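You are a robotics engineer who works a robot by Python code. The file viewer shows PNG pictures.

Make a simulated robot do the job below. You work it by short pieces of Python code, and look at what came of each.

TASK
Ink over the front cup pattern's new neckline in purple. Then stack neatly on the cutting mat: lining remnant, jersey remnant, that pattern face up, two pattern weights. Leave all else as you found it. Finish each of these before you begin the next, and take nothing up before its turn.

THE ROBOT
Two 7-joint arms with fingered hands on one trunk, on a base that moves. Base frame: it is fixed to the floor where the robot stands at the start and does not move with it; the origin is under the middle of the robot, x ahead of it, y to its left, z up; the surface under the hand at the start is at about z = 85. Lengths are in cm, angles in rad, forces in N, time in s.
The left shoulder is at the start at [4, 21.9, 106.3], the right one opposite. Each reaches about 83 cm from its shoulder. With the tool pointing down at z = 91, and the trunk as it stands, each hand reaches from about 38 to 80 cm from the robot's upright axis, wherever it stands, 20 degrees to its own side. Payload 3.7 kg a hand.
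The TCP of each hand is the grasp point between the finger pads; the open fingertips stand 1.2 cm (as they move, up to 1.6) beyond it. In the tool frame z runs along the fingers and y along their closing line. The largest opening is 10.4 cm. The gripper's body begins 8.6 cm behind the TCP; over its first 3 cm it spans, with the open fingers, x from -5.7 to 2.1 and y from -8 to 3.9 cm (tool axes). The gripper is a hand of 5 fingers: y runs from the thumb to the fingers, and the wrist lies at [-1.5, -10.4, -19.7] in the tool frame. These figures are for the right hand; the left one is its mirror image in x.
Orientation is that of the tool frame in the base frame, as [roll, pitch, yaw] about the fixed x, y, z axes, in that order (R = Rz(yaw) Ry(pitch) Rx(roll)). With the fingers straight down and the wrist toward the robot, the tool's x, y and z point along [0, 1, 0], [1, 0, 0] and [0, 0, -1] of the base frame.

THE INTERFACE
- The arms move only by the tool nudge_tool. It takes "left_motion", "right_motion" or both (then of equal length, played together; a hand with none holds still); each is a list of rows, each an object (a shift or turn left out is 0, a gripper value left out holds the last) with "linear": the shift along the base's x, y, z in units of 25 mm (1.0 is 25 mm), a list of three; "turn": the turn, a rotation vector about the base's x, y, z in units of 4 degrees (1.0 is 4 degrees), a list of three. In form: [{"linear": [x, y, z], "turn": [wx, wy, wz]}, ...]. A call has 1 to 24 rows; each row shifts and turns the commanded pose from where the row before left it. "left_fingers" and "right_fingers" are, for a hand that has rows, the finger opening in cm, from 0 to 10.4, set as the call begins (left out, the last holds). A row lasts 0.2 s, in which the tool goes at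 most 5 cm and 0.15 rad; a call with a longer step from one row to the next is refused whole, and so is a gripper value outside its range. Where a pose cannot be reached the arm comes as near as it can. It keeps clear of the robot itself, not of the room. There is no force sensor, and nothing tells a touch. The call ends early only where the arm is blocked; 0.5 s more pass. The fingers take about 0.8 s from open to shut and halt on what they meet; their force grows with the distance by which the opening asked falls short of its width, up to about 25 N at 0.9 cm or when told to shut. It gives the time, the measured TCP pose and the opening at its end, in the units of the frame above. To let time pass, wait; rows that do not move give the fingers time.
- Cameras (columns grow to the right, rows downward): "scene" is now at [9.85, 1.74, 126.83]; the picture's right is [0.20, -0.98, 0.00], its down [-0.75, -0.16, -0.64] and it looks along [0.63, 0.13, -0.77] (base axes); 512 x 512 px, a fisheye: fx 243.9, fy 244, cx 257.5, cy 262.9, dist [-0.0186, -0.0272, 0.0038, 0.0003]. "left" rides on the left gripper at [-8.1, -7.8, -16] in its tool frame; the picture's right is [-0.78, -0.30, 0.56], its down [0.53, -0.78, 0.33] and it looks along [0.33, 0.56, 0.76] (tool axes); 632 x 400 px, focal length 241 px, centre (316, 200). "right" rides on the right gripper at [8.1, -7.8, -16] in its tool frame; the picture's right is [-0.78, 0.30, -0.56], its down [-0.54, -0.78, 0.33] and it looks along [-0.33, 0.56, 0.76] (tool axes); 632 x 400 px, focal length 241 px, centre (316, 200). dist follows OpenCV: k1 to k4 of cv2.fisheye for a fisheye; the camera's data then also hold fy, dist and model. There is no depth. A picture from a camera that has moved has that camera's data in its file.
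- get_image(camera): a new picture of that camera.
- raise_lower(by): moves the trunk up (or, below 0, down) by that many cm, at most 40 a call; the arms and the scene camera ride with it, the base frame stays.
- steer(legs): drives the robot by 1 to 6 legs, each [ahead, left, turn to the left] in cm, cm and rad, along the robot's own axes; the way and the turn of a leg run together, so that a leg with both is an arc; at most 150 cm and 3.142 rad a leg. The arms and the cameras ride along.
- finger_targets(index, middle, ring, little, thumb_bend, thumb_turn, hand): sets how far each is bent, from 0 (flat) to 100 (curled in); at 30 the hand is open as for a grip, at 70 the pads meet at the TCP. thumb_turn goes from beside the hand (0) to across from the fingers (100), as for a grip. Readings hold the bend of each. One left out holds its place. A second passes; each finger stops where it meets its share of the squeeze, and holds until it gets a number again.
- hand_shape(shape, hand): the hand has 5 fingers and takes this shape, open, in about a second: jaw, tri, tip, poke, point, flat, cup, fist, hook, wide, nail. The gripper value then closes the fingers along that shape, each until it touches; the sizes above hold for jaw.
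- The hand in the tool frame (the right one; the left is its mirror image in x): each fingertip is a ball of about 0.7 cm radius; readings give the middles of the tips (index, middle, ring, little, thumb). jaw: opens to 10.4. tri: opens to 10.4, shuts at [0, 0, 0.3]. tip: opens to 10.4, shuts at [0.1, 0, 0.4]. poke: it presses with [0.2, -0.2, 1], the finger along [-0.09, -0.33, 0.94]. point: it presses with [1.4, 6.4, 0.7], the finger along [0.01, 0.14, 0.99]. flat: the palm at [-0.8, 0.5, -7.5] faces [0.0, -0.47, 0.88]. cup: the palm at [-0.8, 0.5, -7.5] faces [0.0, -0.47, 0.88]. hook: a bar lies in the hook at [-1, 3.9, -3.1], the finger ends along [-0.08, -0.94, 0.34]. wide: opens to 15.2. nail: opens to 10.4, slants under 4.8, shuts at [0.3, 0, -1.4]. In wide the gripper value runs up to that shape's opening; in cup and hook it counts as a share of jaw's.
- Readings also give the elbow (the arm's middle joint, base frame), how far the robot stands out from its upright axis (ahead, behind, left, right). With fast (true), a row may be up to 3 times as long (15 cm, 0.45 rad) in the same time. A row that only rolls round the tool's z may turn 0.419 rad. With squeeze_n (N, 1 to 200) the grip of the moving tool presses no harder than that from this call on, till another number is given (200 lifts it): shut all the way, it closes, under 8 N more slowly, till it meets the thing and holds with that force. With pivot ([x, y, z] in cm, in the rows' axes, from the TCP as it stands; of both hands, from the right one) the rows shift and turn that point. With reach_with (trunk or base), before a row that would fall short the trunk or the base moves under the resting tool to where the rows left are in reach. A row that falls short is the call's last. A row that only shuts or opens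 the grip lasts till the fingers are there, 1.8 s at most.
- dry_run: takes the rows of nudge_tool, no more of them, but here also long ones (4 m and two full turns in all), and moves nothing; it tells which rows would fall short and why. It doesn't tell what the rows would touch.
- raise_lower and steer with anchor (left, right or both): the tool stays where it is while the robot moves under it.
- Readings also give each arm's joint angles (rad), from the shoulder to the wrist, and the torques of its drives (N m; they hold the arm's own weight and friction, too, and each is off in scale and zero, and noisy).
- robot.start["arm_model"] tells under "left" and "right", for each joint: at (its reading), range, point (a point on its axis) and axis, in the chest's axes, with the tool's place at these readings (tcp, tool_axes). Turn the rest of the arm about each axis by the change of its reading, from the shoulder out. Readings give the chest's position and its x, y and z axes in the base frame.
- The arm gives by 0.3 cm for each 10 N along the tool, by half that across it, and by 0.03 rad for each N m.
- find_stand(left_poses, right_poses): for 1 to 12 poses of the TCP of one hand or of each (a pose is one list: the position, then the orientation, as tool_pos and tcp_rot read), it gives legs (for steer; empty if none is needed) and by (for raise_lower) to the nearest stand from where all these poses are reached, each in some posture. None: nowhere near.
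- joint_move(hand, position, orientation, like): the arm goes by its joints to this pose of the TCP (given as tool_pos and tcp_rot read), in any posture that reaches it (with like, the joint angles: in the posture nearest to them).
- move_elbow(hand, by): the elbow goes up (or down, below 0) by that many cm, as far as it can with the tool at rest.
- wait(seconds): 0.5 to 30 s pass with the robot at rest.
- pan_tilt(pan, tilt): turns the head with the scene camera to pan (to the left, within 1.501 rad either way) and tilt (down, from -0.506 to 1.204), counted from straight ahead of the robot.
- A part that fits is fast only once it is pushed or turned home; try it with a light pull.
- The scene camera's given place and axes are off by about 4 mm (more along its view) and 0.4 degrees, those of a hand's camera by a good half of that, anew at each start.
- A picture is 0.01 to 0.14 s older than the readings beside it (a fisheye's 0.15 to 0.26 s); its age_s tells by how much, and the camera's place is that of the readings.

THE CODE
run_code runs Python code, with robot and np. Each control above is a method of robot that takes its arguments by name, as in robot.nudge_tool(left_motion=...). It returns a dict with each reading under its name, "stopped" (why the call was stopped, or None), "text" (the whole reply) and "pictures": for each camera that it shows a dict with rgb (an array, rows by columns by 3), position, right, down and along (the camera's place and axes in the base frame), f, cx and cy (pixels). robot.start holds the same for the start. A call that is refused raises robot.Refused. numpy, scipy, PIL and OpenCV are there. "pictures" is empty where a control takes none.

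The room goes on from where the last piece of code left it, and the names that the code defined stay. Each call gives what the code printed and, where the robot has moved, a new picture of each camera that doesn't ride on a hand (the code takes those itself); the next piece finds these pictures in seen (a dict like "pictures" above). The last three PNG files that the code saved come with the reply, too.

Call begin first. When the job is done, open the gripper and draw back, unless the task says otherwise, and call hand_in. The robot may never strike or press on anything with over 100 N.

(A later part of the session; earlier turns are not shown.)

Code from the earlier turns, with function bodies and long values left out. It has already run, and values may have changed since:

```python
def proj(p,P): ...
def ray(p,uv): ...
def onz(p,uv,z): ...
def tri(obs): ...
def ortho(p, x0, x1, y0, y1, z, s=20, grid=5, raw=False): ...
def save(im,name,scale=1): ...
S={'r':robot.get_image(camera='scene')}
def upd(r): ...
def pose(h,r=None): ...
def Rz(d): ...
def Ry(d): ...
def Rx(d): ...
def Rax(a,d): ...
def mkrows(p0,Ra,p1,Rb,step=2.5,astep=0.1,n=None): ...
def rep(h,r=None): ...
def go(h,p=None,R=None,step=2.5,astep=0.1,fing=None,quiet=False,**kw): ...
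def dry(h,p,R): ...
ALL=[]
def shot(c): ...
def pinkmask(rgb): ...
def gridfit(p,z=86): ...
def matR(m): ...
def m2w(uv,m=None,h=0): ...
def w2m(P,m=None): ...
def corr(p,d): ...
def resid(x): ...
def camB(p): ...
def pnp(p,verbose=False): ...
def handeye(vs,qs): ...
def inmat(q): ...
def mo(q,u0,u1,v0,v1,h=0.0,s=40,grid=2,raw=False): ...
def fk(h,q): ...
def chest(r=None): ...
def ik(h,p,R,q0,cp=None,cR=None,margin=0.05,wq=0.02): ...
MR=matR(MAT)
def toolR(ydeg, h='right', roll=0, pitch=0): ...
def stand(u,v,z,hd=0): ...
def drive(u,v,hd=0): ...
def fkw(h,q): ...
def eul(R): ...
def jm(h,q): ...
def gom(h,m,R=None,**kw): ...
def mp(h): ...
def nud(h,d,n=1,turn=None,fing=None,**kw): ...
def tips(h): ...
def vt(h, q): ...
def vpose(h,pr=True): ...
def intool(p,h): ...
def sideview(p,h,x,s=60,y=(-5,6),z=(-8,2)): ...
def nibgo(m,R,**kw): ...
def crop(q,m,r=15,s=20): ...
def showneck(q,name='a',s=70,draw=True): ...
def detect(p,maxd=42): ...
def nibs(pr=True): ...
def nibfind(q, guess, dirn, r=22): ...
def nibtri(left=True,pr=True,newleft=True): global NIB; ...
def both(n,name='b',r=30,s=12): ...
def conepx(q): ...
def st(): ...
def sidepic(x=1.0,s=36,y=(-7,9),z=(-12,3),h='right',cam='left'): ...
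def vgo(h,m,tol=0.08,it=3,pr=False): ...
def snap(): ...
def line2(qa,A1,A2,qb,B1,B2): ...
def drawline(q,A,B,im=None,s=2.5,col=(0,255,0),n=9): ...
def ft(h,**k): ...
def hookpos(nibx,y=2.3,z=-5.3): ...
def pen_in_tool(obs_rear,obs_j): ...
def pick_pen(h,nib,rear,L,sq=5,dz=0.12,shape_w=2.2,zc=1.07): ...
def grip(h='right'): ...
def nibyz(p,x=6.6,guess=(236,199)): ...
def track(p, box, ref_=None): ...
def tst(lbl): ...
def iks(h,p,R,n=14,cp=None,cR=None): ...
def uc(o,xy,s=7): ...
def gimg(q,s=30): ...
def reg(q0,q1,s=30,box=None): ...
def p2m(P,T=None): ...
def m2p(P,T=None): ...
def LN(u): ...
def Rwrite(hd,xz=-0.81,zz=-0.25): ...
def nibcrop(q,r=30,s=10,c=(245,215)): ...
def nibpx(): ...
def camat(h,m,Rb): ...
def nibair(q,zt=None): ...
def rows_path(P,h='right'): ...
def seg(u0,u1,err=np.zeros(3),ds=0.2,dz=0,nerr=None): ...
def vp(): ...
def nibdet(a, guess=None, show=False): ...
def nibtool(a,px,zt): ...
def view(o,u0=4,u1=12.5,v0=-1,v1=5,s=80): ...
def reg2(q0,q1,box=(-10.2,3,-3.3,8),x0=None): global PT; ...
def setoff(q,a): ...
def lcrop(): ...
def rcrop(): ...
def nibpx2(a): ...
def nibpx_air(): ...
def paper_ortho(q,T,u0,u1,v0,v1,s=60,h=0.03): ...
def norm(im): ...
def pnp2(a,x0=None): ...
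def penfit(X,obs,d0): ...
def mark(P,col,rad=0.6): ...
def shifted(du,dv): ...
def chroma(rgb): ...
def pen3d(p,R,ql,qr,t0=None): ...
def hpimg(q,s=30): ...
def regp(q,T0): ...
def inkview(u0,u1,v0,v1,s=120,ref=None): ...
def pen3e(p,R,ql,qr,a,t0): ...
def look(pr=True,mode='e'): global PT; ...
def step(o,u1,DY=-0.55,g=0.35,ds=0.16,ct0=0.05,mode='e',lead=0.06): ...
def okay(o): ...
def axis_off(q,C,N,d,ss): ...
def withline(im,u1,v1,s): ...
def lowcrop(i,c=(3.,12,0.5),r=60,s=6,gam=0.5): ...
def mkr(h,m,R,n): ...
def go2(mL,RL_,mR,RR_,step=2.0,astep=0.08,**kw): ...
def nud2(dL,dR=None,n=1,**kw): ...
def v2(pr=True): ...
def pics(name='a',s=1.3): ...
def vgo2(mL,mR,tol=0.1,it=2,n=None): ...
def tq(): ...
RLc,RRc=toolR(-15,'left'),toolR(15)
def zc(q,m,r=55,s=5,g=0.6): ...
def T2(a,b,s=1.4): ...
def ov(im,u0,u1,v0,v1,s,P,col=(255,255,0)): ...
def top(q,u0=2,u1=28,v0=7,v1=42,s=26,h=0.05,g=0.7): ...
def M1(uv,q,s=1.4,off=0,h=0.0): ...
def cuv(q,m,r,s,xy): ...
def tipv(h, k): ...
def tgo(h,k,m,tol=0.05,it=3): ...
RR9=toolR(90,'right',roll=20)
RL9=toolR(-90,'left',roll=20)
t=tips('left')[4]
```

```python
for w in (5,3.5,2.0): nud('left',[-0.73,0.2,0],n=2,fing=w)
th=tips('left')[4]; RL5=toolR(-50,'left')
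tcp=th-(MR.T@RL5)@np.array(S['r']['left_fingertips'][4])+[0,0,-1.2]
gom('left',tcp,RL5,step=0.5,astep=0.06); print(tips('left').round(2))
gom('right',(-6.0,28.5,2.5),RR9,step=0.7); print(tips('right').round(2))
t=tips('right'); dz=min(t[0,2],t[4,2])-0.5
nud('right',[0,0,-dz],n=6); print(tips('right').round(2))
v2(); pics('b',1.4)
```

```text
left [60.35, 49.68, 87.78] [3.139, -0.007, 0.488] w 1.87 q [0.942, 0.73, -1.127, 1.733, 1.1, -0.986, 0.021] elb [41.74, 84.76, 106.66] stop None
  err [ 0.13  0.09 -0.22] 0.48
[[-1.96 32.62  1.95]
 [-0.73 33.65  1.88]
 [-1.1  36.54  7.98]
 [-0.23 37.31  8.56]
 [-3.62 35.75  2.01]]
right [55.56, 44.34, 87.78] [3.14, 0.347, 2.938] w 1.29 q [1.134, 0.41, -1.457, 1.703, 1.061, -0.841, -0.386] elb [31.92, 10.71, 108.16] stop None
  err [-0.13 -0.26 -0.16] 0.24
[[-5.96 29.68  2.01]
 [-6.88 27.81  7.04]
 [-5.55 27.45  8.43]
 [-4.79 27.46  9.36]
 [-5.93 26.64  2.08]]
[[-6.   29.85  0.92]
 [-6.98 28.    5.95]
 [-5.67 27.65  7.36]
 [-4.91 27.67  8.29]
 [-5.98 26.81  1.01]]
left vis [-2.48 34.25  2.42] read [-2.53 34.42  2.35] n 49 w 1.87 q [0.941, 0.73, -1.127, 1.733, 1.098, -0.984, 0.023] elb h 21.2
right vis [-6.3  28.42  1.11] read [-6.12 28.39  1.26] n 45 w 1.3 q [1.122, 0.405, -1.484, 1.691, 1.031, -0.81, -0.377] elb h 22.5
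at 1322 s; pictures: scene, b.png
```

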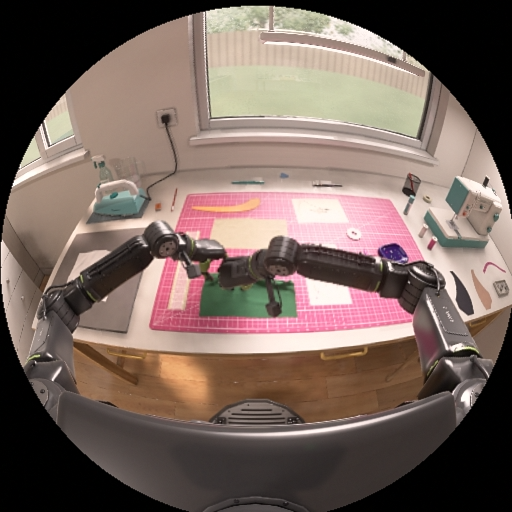

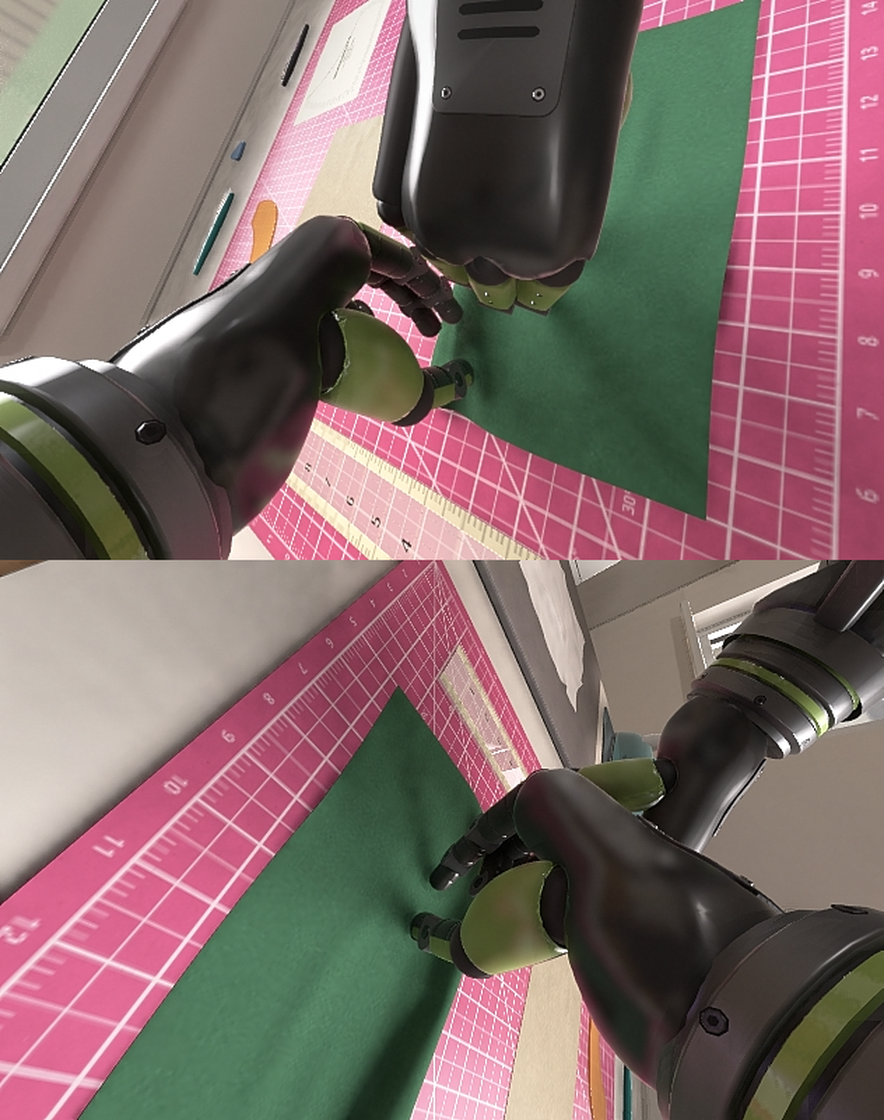

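```python
nud('right',[0,0,-0.25],n=2); print(tips('right')[[0,4]].round(2))
ims=[]
for k in range(3):
    nud('left',[0.1,0.15,1.1],n=5); vpose('left',False); ims.append(S['qleft']['rgb'][130:390,220:520]); print(tips('left')[4].round(2),tips('right')[[0,4]].round(2).tolist())
save(np.hstack(ims),'a',2)
```

```text
[[-6.14 29.98  0.77]
 [-6.02 27.1   0.91]]
[-3.52 35.73  3.27] [[-6.2, 29.62, 0.92], [-6.19, 27.39, 1.0]]
[-3.48 36.05  4.56] [[-6.2, 29.62, 0.92], [-6.17, 27.33, 0.82]]
[-3.27 36.21  5.48] [[-6.2, 29.62, 0.92], [-6.17, 27.33, 0.82]]
at 1327 s; pictures: scene, a.png
```

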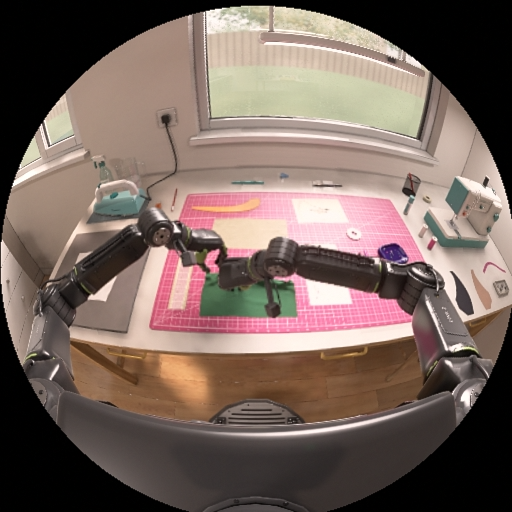

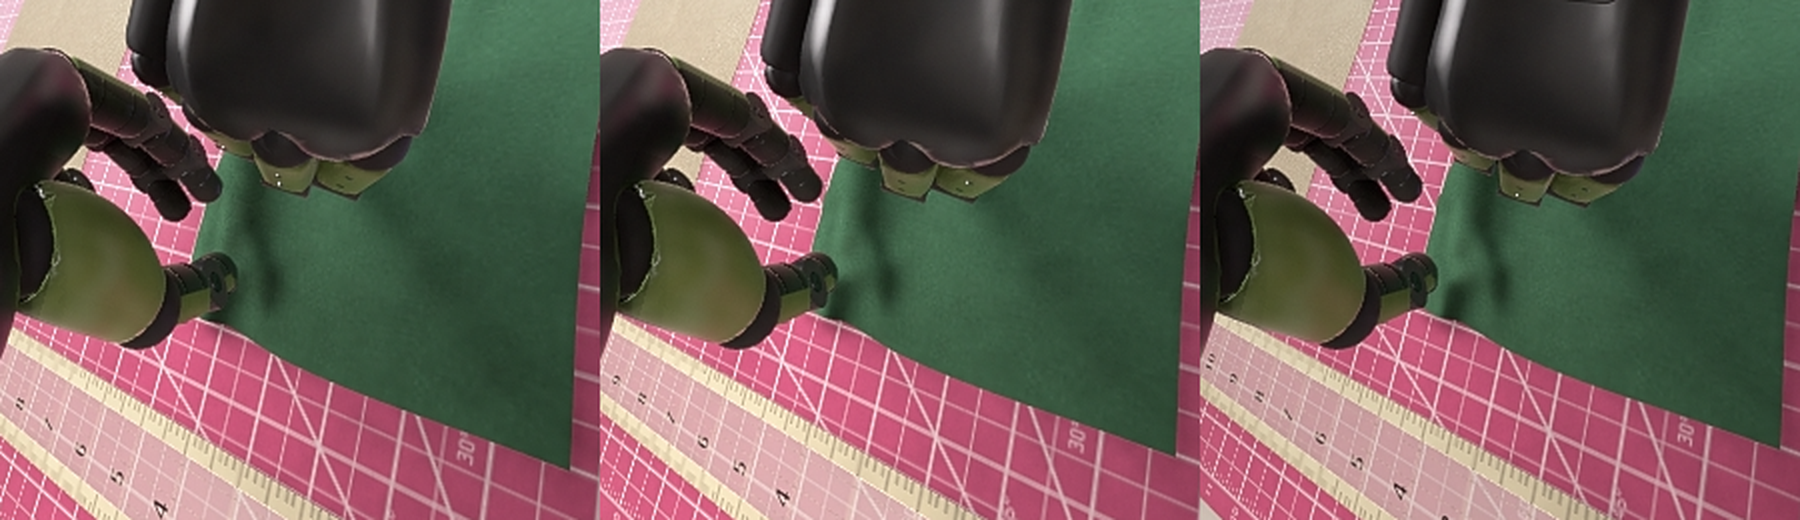

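```python
nud('right',[0,0,1.5],n=4); nud('left',[0,2,3],n=4)
gom('right',(-12,13.5,5),RR9,step=1.5)
upd(robot.hand_shape(shape='tip',hand='left'))
gom('left',(-12,36,5),RL9,step=1.5,fing=2.0); print('elbow',w2m(np.array(S['r']['left_elbow'])))
v2(); pics('b',1.4); save(np.vstack([top(S['qleft'],-20,6),top(S['qright'],-20,6)]),'a')
```

```text
right [46.6, 31.06, 90.58] [3.141, 0.345, 2.93] w 1.71 q [1.131, 0.937, -1.447, 2.117, 1.204, -0.785, -0.504] elb [20.91, -0.74, 112.29] stop None
  err [-0.15 -0.09  0.15] 0.37
left [51.49, 53.31, 90.28] [-3.141, -0.351, -0.212] w 2.13 q [0.866, 0.997, -1.134, 2.115, 1.267, -0.89, -0.691] elb [37.21, 91.9, 109.48] stop None
  err [ 0.13  0.14 -0.15] 0.33
elbow [-33.77743231  71.01223128  24.04819356]
left vis [-11.95  35.94   4.91] read [-11.9   36.17   4.85] n 58 w 2.13 q [0.866, 0.997, -1.134, 2.115, 1.267, -0.89, -0.691] elb h 24.0
right vis [-12.26  13.47   5.08] read [-12.12  13.41   5.15] n 65 w 1.71 q [1.131, 0.937, -1.447, 2.115, 1.206, -0.785, -0.506] elb h 26.9
at 1337 s; pictures: scene, b.png, a.png
```

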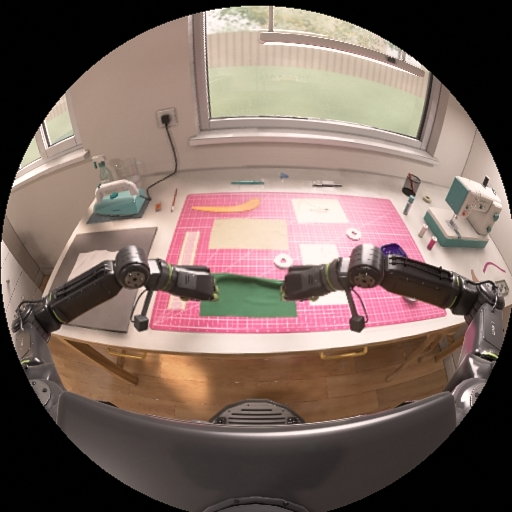

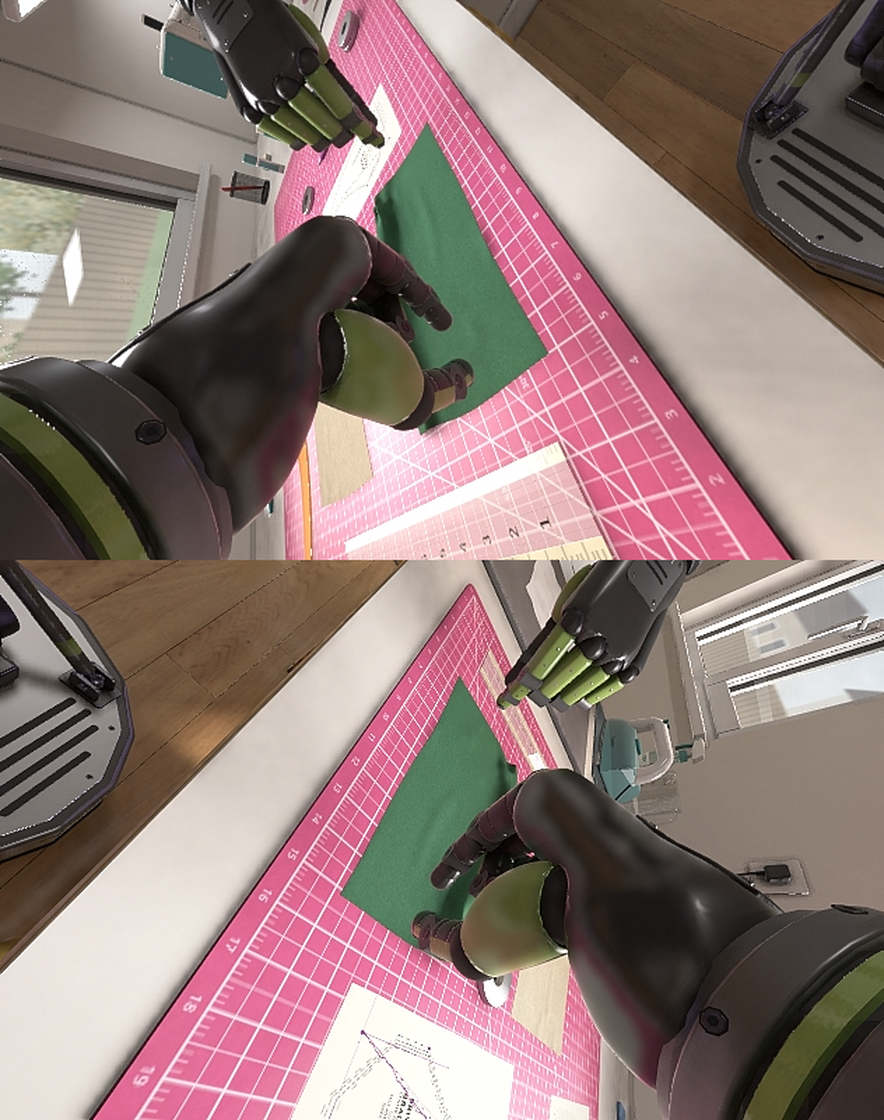

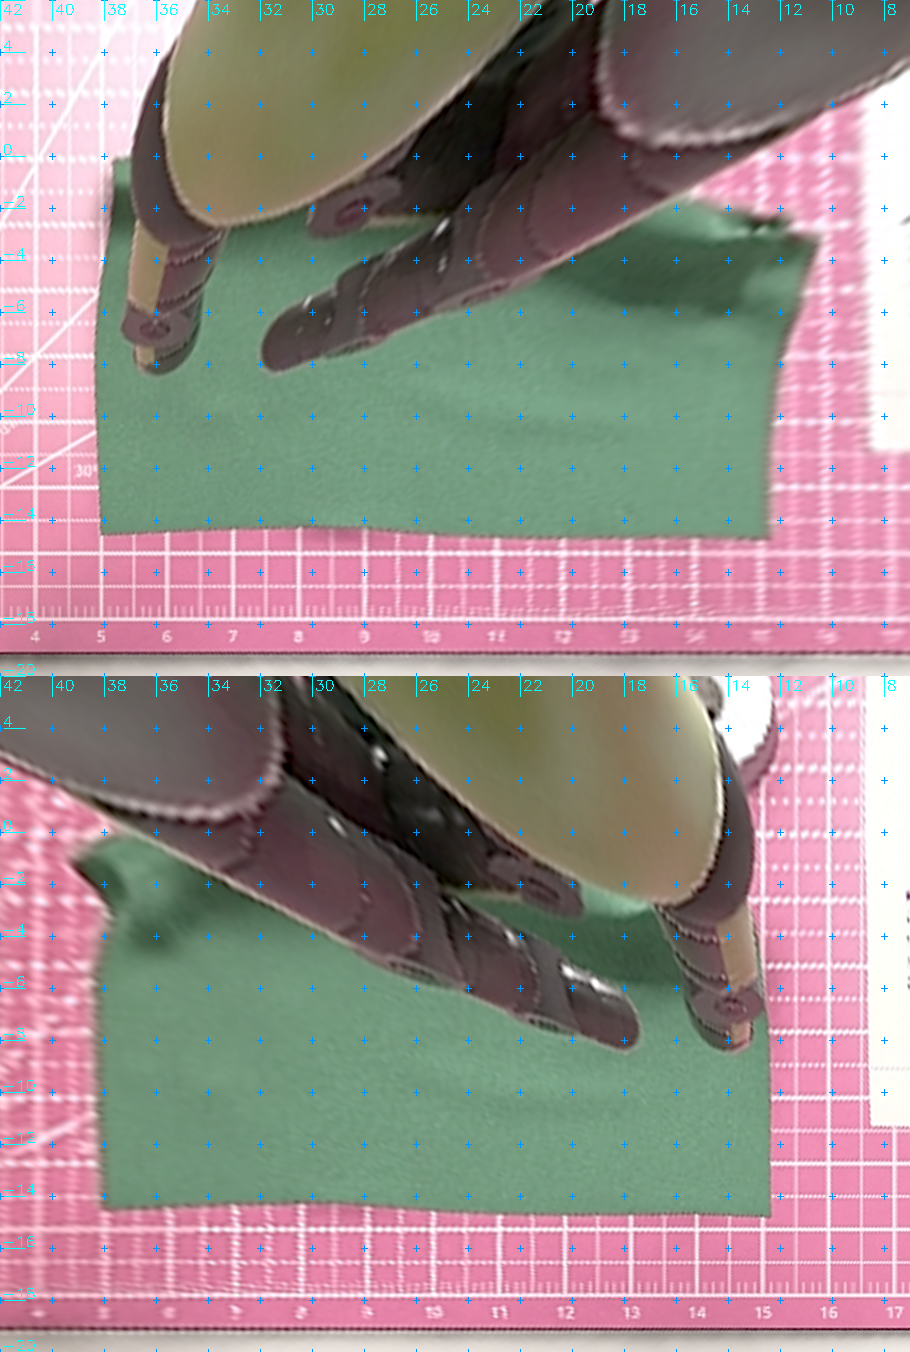

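```python
def edgepinch(h,thumb,w=1.8,hz=0.70,sq=12):
    sg=1 if h=='right' else -1
    nud(h,[0,0,0],n=2,fing=w)
    tgo(h,4,(thumb[0],thumb[1],1.7),tol=0.08,it=3)
    a,b=tipv(h,0),tipv(h,4)
    nud(h,[0,0,hz-(a[2]+b[2])/2],n=6); vpose(h,False); print('down',tipv(h,0).round(2),tipv(h,4).round(2))
    w0=S['r'][h+'_grip_width']
    nud(h,[0,sg*w0*0.25,0],n=2,fing=w0/2); nud(h,[0,sg*w0*0.25,0],n=2,fing=0,squeeze_n=sq); nud(h,[0,0,0],n=3)
    print(grip(h))
edgepinch('right',(-14.3,12.75))
nud('right',[0.2,0.2,1.8],n=6)
v2(); pics('b',1.4); save(np.hstack([zc(S['qright'],(-14,14.5,2),r=45,s=8,g=0.5),zc(S['qleft'],(-14,14.5,2),r=45,s=8,g=0.5)]),'a')
```

```text
right tip 4 [-14.31  12.74   1.71] others [[-14.24, 15.99, 1.67]]
down [-14.2   16.07   0.65] [-14.25  12.77   0.72]
(0.0, [[0.31, -0.17, 0.23], [-0.85, -0.26, -5.63], [-0.63, 0.43, -0.1]])
left vis [-11.94  35.89   4.9 ] read [-11.9   36.12   4.85] n 42 w 2.13 q [0.866, 0.995, -1.134, 2.115, 1.265, -0.89, -0.689] elb h 24.1
right vis [-14.19  15.6    2.91] read [-14.11  15.55   3.01] n 43 w 0.0 q [1.054, 0.885, -1.456, 2.149, 1.042, -0.792, -0.389] elb h 24.7
at 1346 s; pictures: scene, b.png, a.png
```

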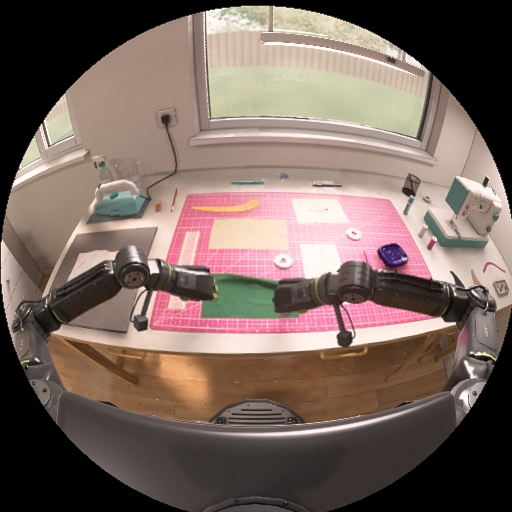

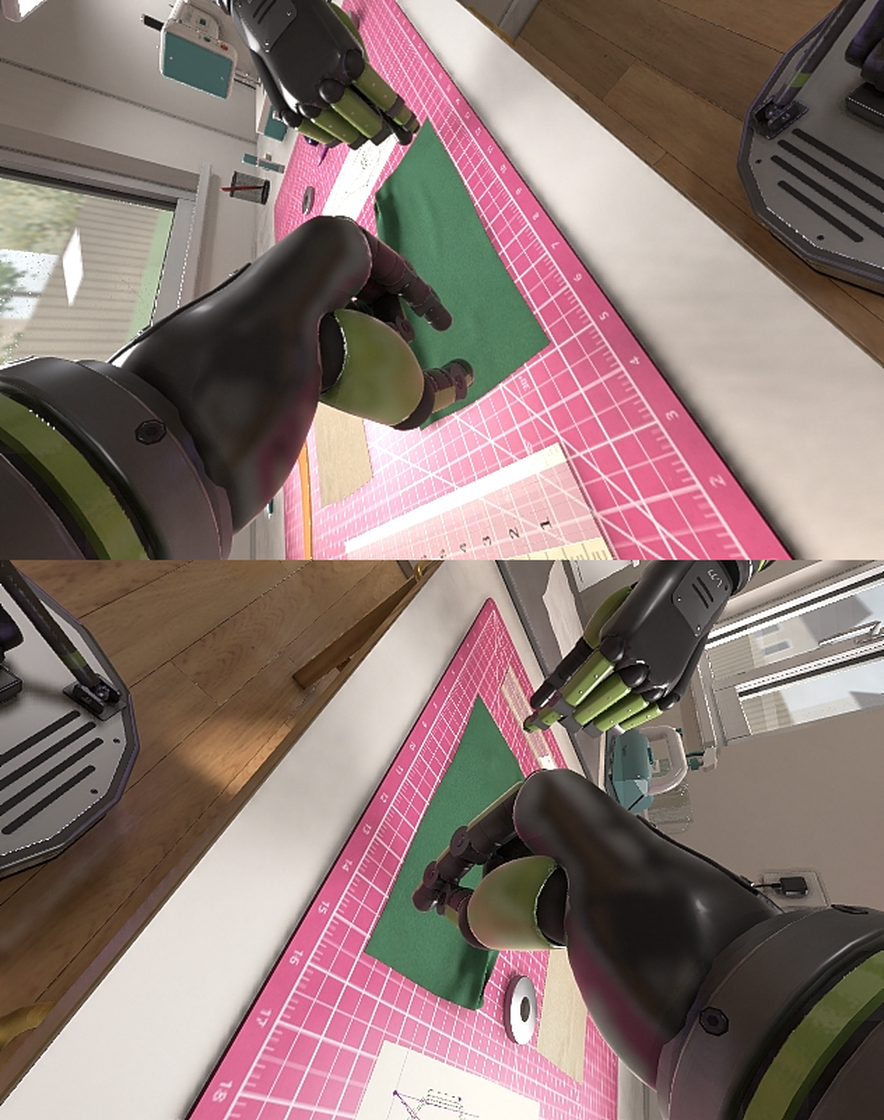

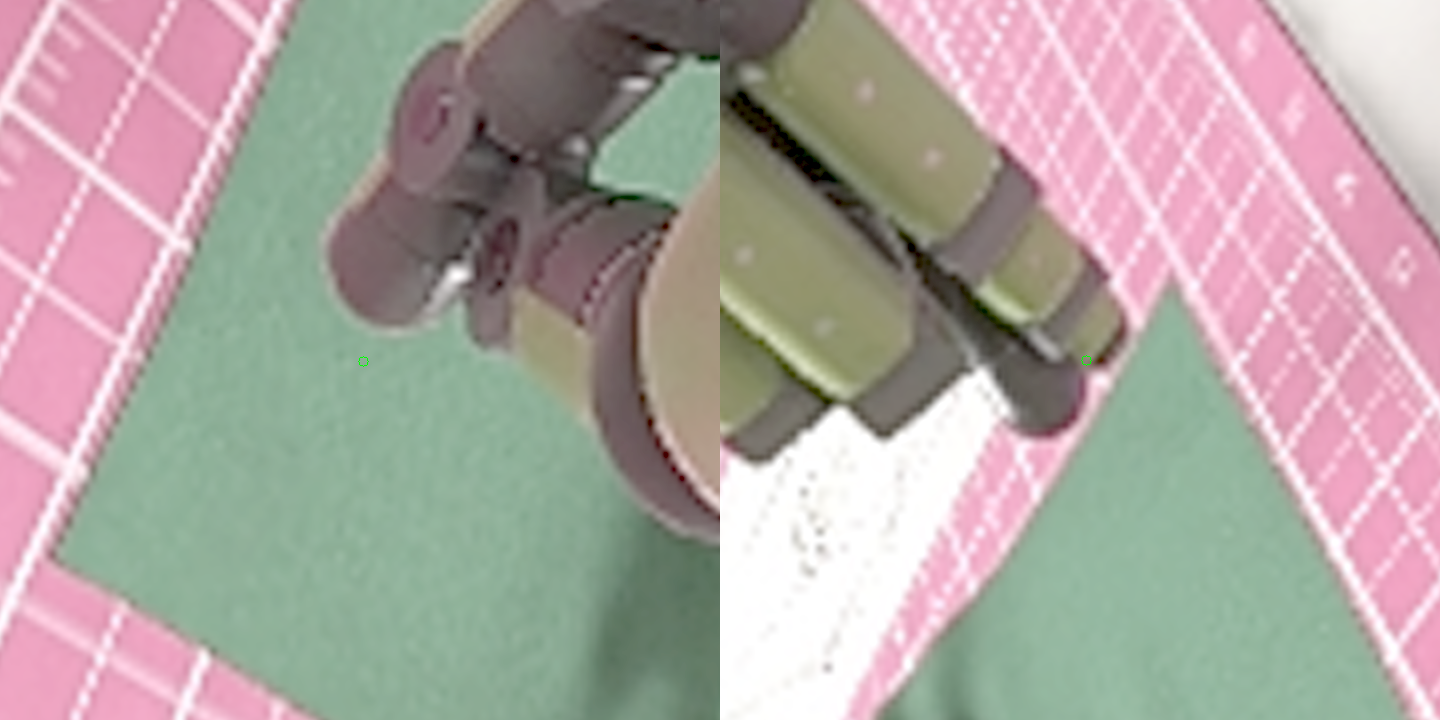

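```python
nud('right',[0,0,0],n=3,fing=4.5); print(grip('right'))
save(top(S['qright'],-20,6),'c')
edgepinch('right',(-14.2,12.9),w=3.3,hz=0.62)
nud('right',[0.2,0.2,1.8],n=6)
v2(); pics('b',1.4); save(np.hstack([zc(S['qright'],(-14,15.5,2),r=45,s=8,g=0.5),zc(S['qleft'],(-14,15.5,2),r=45,s=8,g=0.5)]),'a')
```

```text
(4.4, [[-0.04, 2.95, 0.4], [-0.83, -0.38, -4.72], [-0.02, -3.11, 0.27]])
right tip 4 [-14.23  12.87   1.65] others [[-14.16, 17.69, 1.6]]
down [-14.11  17.68   0.74] [-14.18  12.86   0.79]
(0.03, [[0.52, 0.48, 0.36], [-0.69, -0.33, -5.53], [0.01, -0.45, 0.25]])
left vis [-11.95  35.9    4.91] read [-11.9   36.13   4.85] n 44 w 2.13 q [0.866, 0.995, -1.134, 2.115, 1.265, -0.89, -0.689] elb h 24.0
right vis [-14.24  17.17   2.76] read [-14.09  17.18   2.83] n 40 w 0.03 q [1.04, 0.833, -1.447, 2.14, 0.997, -0.82, -0.344] elb h 24.1
at 1357 s; pictures: scene, c.png, b.png, a.png
```

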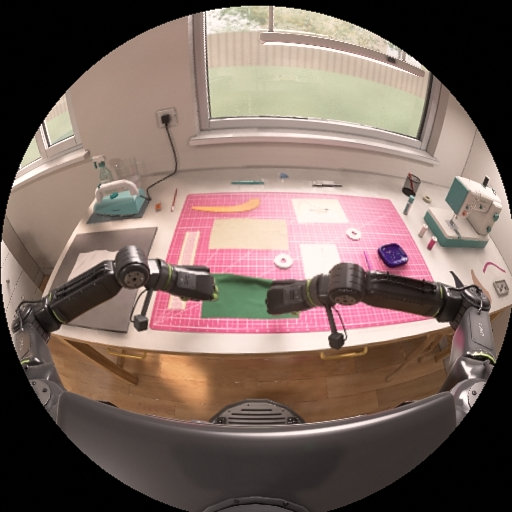

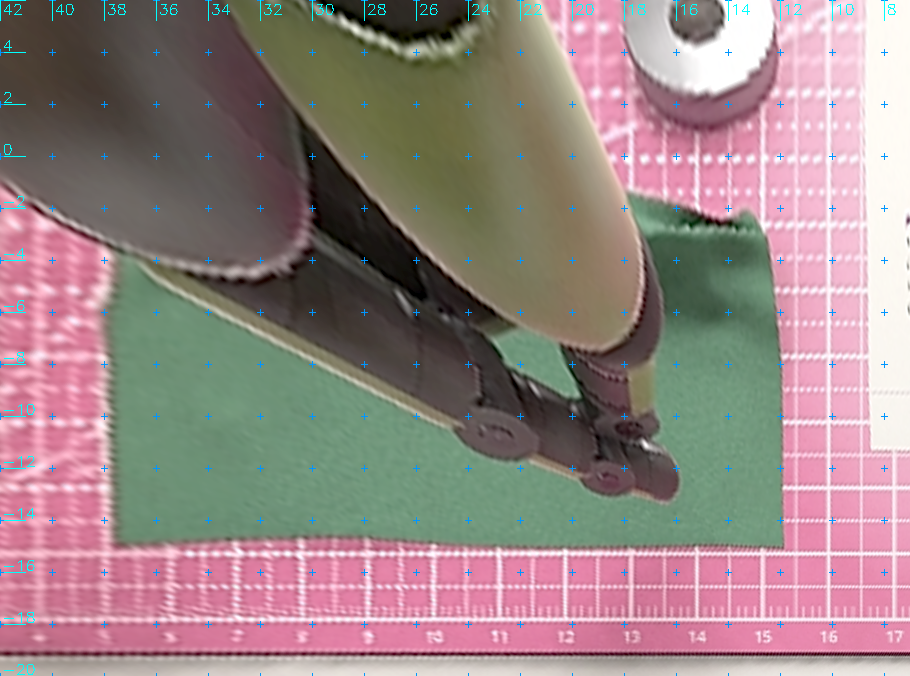

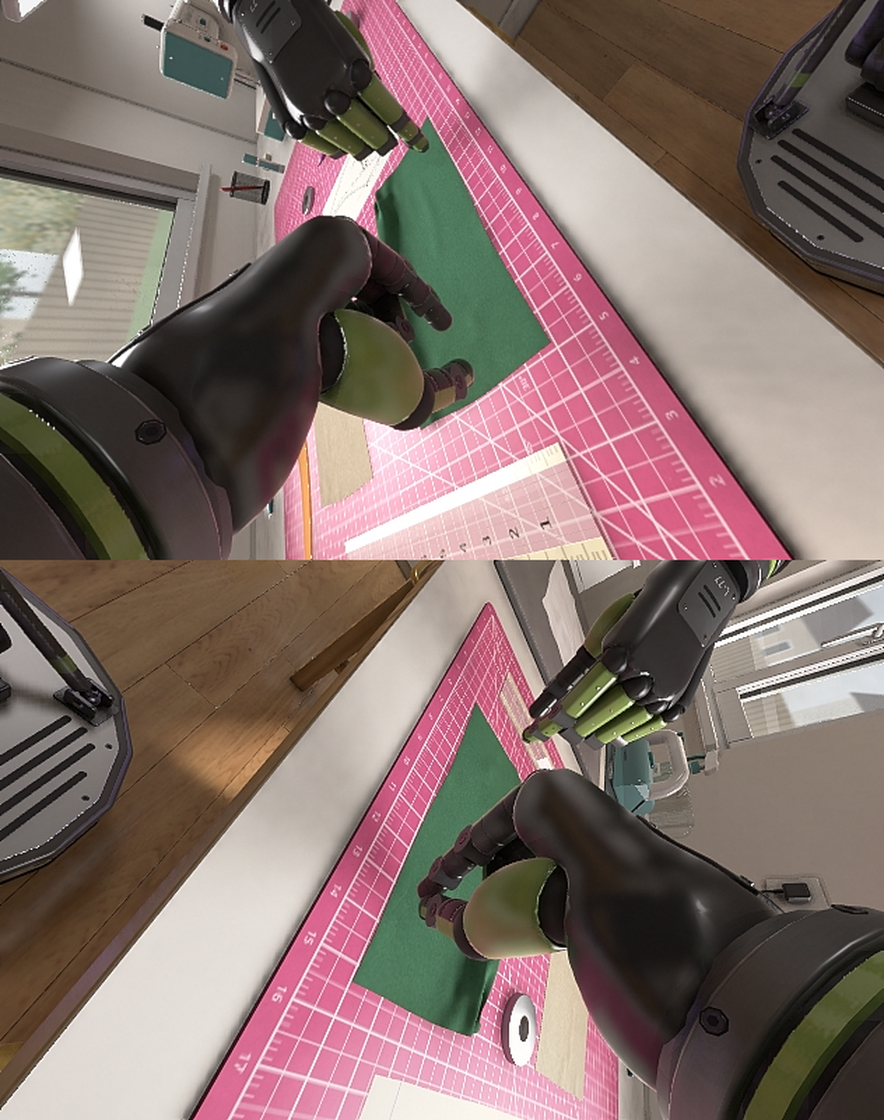

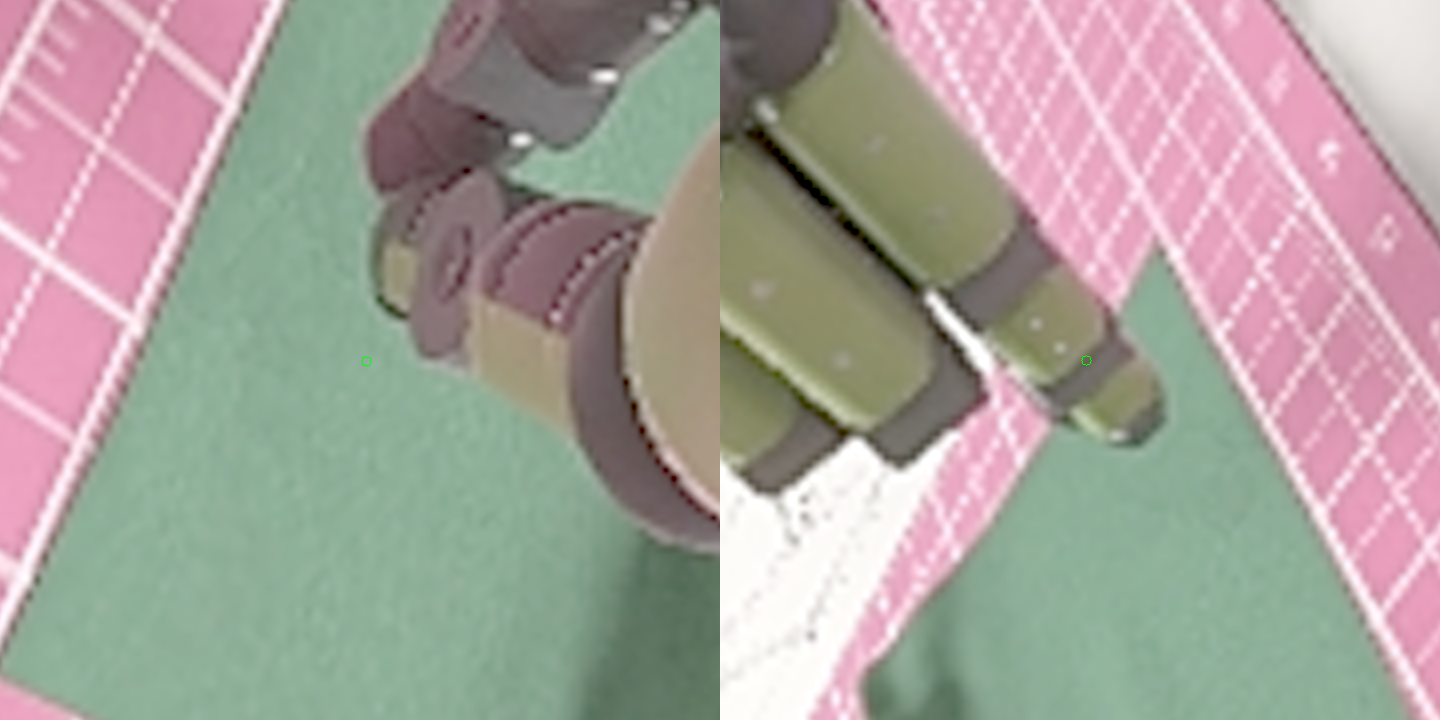

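```python
RR9p=toolR(90,'right',roll=20,pitch=2)
gom('right',(-14.3,15.0,2.8),RR9p,step=0.6,fing=3.3,squeeze_n=200,quiet=True)
vpose('right'); save(top(S['qright'],-20,6),'c')
tgo('right',4,(-14.4,12.6,1.6),tol=0.08,it=3)
a,b=tipv('right',0),tipv('right',4)
nud('right',[0,0,0.55-(a[2]+b[2])/2],n=6); vpose('right',False); print('down',tipv('right',0).round(2),tipv('right',4).round(2),S['r']['right_grip_width'])
ims=[zc(S['qright'],(-14,14.5,0.5),r=45,s=5,g=0.5)]
for w in (2.4,1.5):
    nud('right',[0,0.4,-0.03],n=2,fing=w); vpose('right',False); print(w,tipv('right',0).round(2),tipv('right',4).round(2),S['r']['right_grip_width']); ims.append(zc(S['qright'],(-14,14.5,0.5),r=45,s=5,g=0.5))
save(np.hstack(ims),'a')
```

```text
vis [-14.406  15.04    2.86 ] n 46 read [-14.3   15.07   3.  ] rot [-0.04 -0.14 -0.04]
right tip 4 [-14.4   12.61   1.54] others [[-14.34, 17.4, 1.55]]
down [-14.27  17.4    0.8 ] [-14.19  12.53   0.85] 3.28
2.4 [-14.4   17.13   0.67] [-14.5   14.08   0.88] 2.17
1.5 [-14.34  17.47   0.74] [-14.29  14.75   0.86] 1.21
at 1363 s; pictures: scene, c.png, a.png
```

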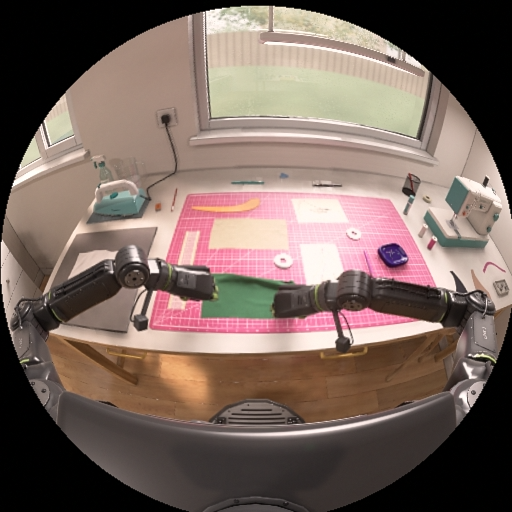

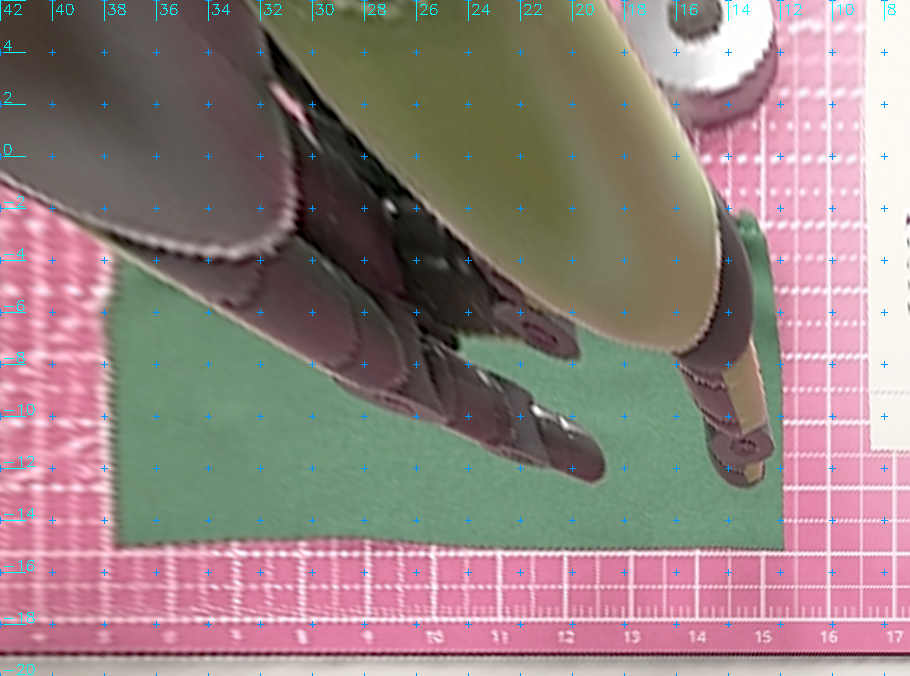

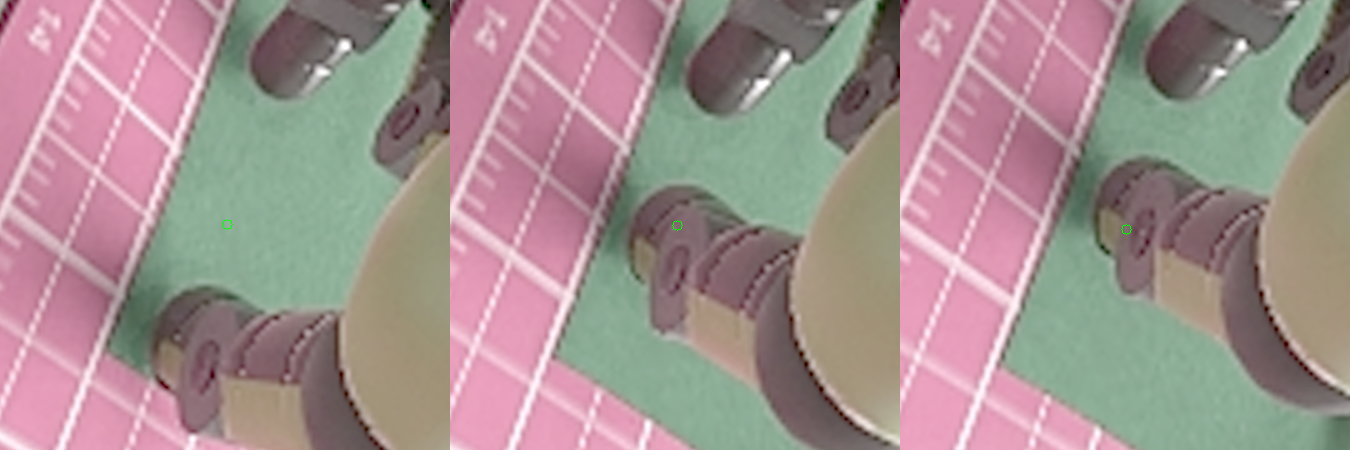

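```python
nud('right',[0,-0.5,2.0],n=4); nud('right',[0,0,0],n=2,fing=3.6)
print([k for k in ALL[-1]['r'].keys()])
for p in ALL:
    r=p['r']; t=r.get('time',r.get('t',0))
    if p['cam']=='right' and 860<t<955:
        print(p['i'],t,np.round(w2m(np.array(r['right_tool_pos'])),2),r['right_tcp_rot'],r['right_grip_width'],r['right_fingertips'][0],r['right_fingertips'][4])
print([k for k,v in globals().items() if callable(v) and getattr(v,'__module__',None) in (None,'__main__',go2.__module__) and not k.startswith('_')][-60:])
```

```text
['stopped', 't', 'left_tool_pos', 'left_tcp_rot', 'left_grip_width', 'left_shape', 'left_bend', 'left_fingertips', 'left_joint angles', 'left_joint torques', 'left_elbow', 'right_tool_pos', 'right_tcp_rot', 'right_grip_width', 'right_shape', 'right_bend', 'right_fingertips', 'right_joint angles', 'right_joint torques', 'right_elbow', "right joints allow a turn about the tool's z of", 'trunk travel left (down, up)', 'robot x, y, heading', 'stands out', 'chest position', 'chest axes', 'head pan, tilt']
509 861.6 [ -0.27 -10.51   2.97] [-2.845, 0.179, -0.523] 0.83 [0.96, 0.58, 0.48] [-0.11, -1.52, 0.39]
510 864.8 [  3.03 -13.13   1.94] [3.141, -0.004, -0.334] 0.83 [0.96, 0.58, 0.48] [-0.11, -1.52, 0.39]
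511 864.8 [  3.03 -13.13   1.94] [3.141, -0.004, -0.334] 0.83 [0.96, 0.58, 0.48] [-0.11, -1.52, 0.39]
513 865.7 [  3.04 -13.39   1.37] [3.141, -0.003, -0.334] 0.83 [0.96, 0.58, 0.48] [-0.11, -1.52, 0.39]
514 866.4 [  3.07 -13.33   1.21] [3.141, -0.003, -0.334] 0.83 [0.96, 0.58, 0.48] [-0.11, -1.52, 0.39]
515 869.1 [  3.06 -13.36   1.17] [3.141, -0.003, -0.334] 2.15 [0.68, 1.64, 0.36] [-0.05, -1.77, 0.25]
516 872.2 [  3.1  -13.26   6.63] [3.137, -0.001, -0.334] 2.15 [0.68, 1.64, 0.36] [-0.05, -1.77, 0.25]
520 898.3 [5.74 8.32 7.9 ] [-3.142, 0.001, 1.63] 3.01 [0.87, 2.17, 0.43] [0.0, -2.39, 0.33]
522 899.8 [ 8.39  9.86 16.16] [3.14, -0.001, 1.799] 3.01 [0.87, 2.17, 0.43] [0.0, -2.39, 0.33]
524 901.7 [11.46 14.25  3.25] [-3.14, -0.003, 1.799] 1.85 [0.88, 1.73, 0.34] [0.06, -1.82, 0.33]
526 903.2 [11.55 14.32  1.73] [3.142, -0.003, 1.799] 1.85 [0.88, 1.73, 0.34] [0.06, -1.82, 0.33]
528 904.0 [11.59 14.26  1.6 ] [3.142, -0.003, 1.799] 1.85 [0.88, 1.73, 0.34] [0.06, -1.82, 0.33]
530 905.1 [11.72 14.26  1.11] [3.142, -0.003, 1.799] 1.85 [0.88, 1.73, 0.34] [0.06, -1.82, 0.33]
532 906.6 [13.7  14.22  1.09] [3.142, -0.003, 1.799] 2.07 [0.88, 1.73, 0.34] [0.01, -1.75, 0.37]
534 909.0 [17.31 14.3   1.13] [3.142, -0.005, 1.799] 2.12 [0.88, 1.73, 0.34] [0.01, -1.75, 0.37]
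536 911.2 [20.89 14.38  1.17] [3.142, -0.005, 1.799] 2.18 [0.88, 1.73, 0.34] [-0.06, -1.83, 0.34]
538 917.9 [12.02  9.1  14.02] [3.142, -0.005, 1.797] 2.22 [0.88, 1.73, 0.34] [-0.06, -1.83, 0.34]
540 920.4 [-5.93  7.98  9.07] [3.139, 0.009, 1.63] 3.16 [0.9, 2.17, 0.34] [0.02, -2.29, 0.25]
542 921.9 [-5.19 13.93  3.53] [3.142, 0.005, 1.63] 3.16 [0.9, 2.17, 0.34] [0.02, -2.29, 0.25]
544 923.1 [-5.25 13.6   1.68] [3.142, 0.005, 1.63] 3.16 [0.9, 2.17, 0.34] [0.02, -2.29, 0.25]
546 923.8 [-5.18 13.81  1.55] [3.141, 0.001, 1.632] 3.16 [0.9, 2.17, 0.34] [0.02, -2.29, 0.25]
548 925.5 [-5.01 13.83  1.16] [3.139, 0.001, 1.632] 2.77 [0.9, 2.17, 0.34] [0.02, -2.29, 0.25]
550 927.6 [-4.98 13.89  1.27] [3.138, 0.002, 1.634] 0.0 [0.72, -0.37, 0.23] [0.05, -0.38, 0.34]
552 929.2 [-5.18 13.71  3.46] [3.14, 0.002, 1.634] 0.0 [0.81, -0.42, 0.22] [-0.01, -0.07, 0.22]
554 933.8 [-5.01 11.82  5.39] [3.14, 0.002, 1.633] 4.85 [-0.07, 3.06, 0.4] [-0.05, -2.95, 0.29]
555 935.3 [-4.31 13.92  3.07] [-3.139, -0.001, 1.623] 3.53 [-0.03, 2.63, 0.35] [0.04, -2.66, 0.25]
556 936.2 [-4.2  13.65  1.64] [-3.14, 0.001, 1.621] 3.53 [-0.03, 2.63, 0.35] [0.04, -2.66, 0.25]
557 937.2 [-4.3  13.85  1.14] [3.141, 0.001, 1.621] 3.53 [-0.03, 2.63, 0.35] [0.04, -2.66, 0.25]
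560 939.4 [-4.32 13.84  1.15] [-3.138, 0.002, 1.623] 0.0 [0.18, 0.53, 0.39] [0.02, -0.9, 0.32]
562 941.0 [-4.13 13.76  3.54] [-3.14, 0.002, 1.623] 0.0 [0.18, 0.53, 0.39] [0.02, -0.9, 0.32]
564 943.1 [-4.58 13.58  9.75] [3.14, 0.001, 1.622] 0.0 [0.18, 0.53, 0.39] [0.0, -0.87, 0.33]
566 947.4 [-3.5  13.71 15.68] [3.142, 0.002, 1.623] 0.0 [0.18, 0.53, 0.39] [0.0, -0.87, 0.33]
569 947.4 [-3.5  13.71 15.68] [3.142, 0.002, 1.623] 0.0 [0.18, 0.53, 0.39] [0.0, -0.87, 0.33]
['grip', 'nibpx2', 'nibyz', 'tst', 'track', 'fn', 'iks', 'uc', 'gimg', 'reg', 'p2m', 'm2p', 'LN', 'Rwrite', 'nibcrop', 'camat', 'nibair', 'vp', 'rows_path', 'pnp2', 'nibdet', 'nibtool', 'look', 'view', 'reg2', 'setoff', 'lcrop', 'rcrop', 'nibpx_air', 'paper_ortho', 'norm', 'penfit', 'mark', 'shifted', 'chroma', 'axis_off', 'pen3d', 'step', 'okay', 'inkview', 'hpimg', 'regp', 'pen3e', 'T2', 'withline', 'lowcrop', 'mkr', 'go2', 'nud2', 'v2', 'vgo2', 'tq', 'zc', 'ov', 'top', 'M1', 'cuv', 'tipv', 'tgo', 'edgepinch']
at 1365 s; pictures: scene
```

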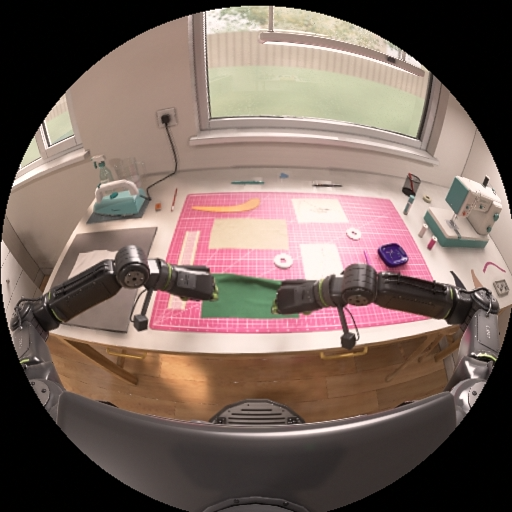

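```python
RR0=toolR(90,'right',roll=0,pitch=1)
gom('right',(-14.3,15.0,3.2),RR0,step=0.6,fing=3.6)
tgo('right',4,(-14.3,12.5,1.6),tol=0.08,it=3)
a,b=tipv('right',0),tipv('right',4)
nud('right',[0,0,0.55-(a[2]+b[2])/2],n=6); vpose('right',False); print('down',tipv('right',0).round(2),tipv('right',4).round(2),S['r']['right_grip_width'])
ims=[zc(S['qright'],(-14,14.5,0.5),r=55,s=5,g=0.5)]
nud('right',[0,0,0],n=5,fing=0,squeeze_n=200); print(grip('right')); vpose('right',False); ims.append(zc(S['qright'],(-14,14.5,0.5),r=55,s=5,g=0.5))
nud('right',[0.2,0.4,1.8],n=6); vpose('right',False); ims.append(zc(S['qright'],(-14,14.5,0.5),r=55,s=5,g=0.5))
save(np.hstack(ims),'a')
```

```text
right [44.83, 33.31, 88.6] [3.122, 0.001, 2.938] w 3.28 q [1.138, 0.824, -1.443, 1.918, 1.602, -0.916, -0.632] elb [23.62, 0.96, 111.28] stop None
  err [ 0.03  0.22 -0.03] 0.21
right tip 4 [-14.3   12.54   1.49] others [[-14.32, 17.61, 1.54]]
down [-14.25  17.64   0.74] [-14.23  12.57   0.7 ] 3.28
(0.01, [[0.14, 0.04, 0.3], [-0.86, -0.26, -4.85], [-0.11, -0.46, 0.31]])
at 1375 s; pictures: scene, a.png
```

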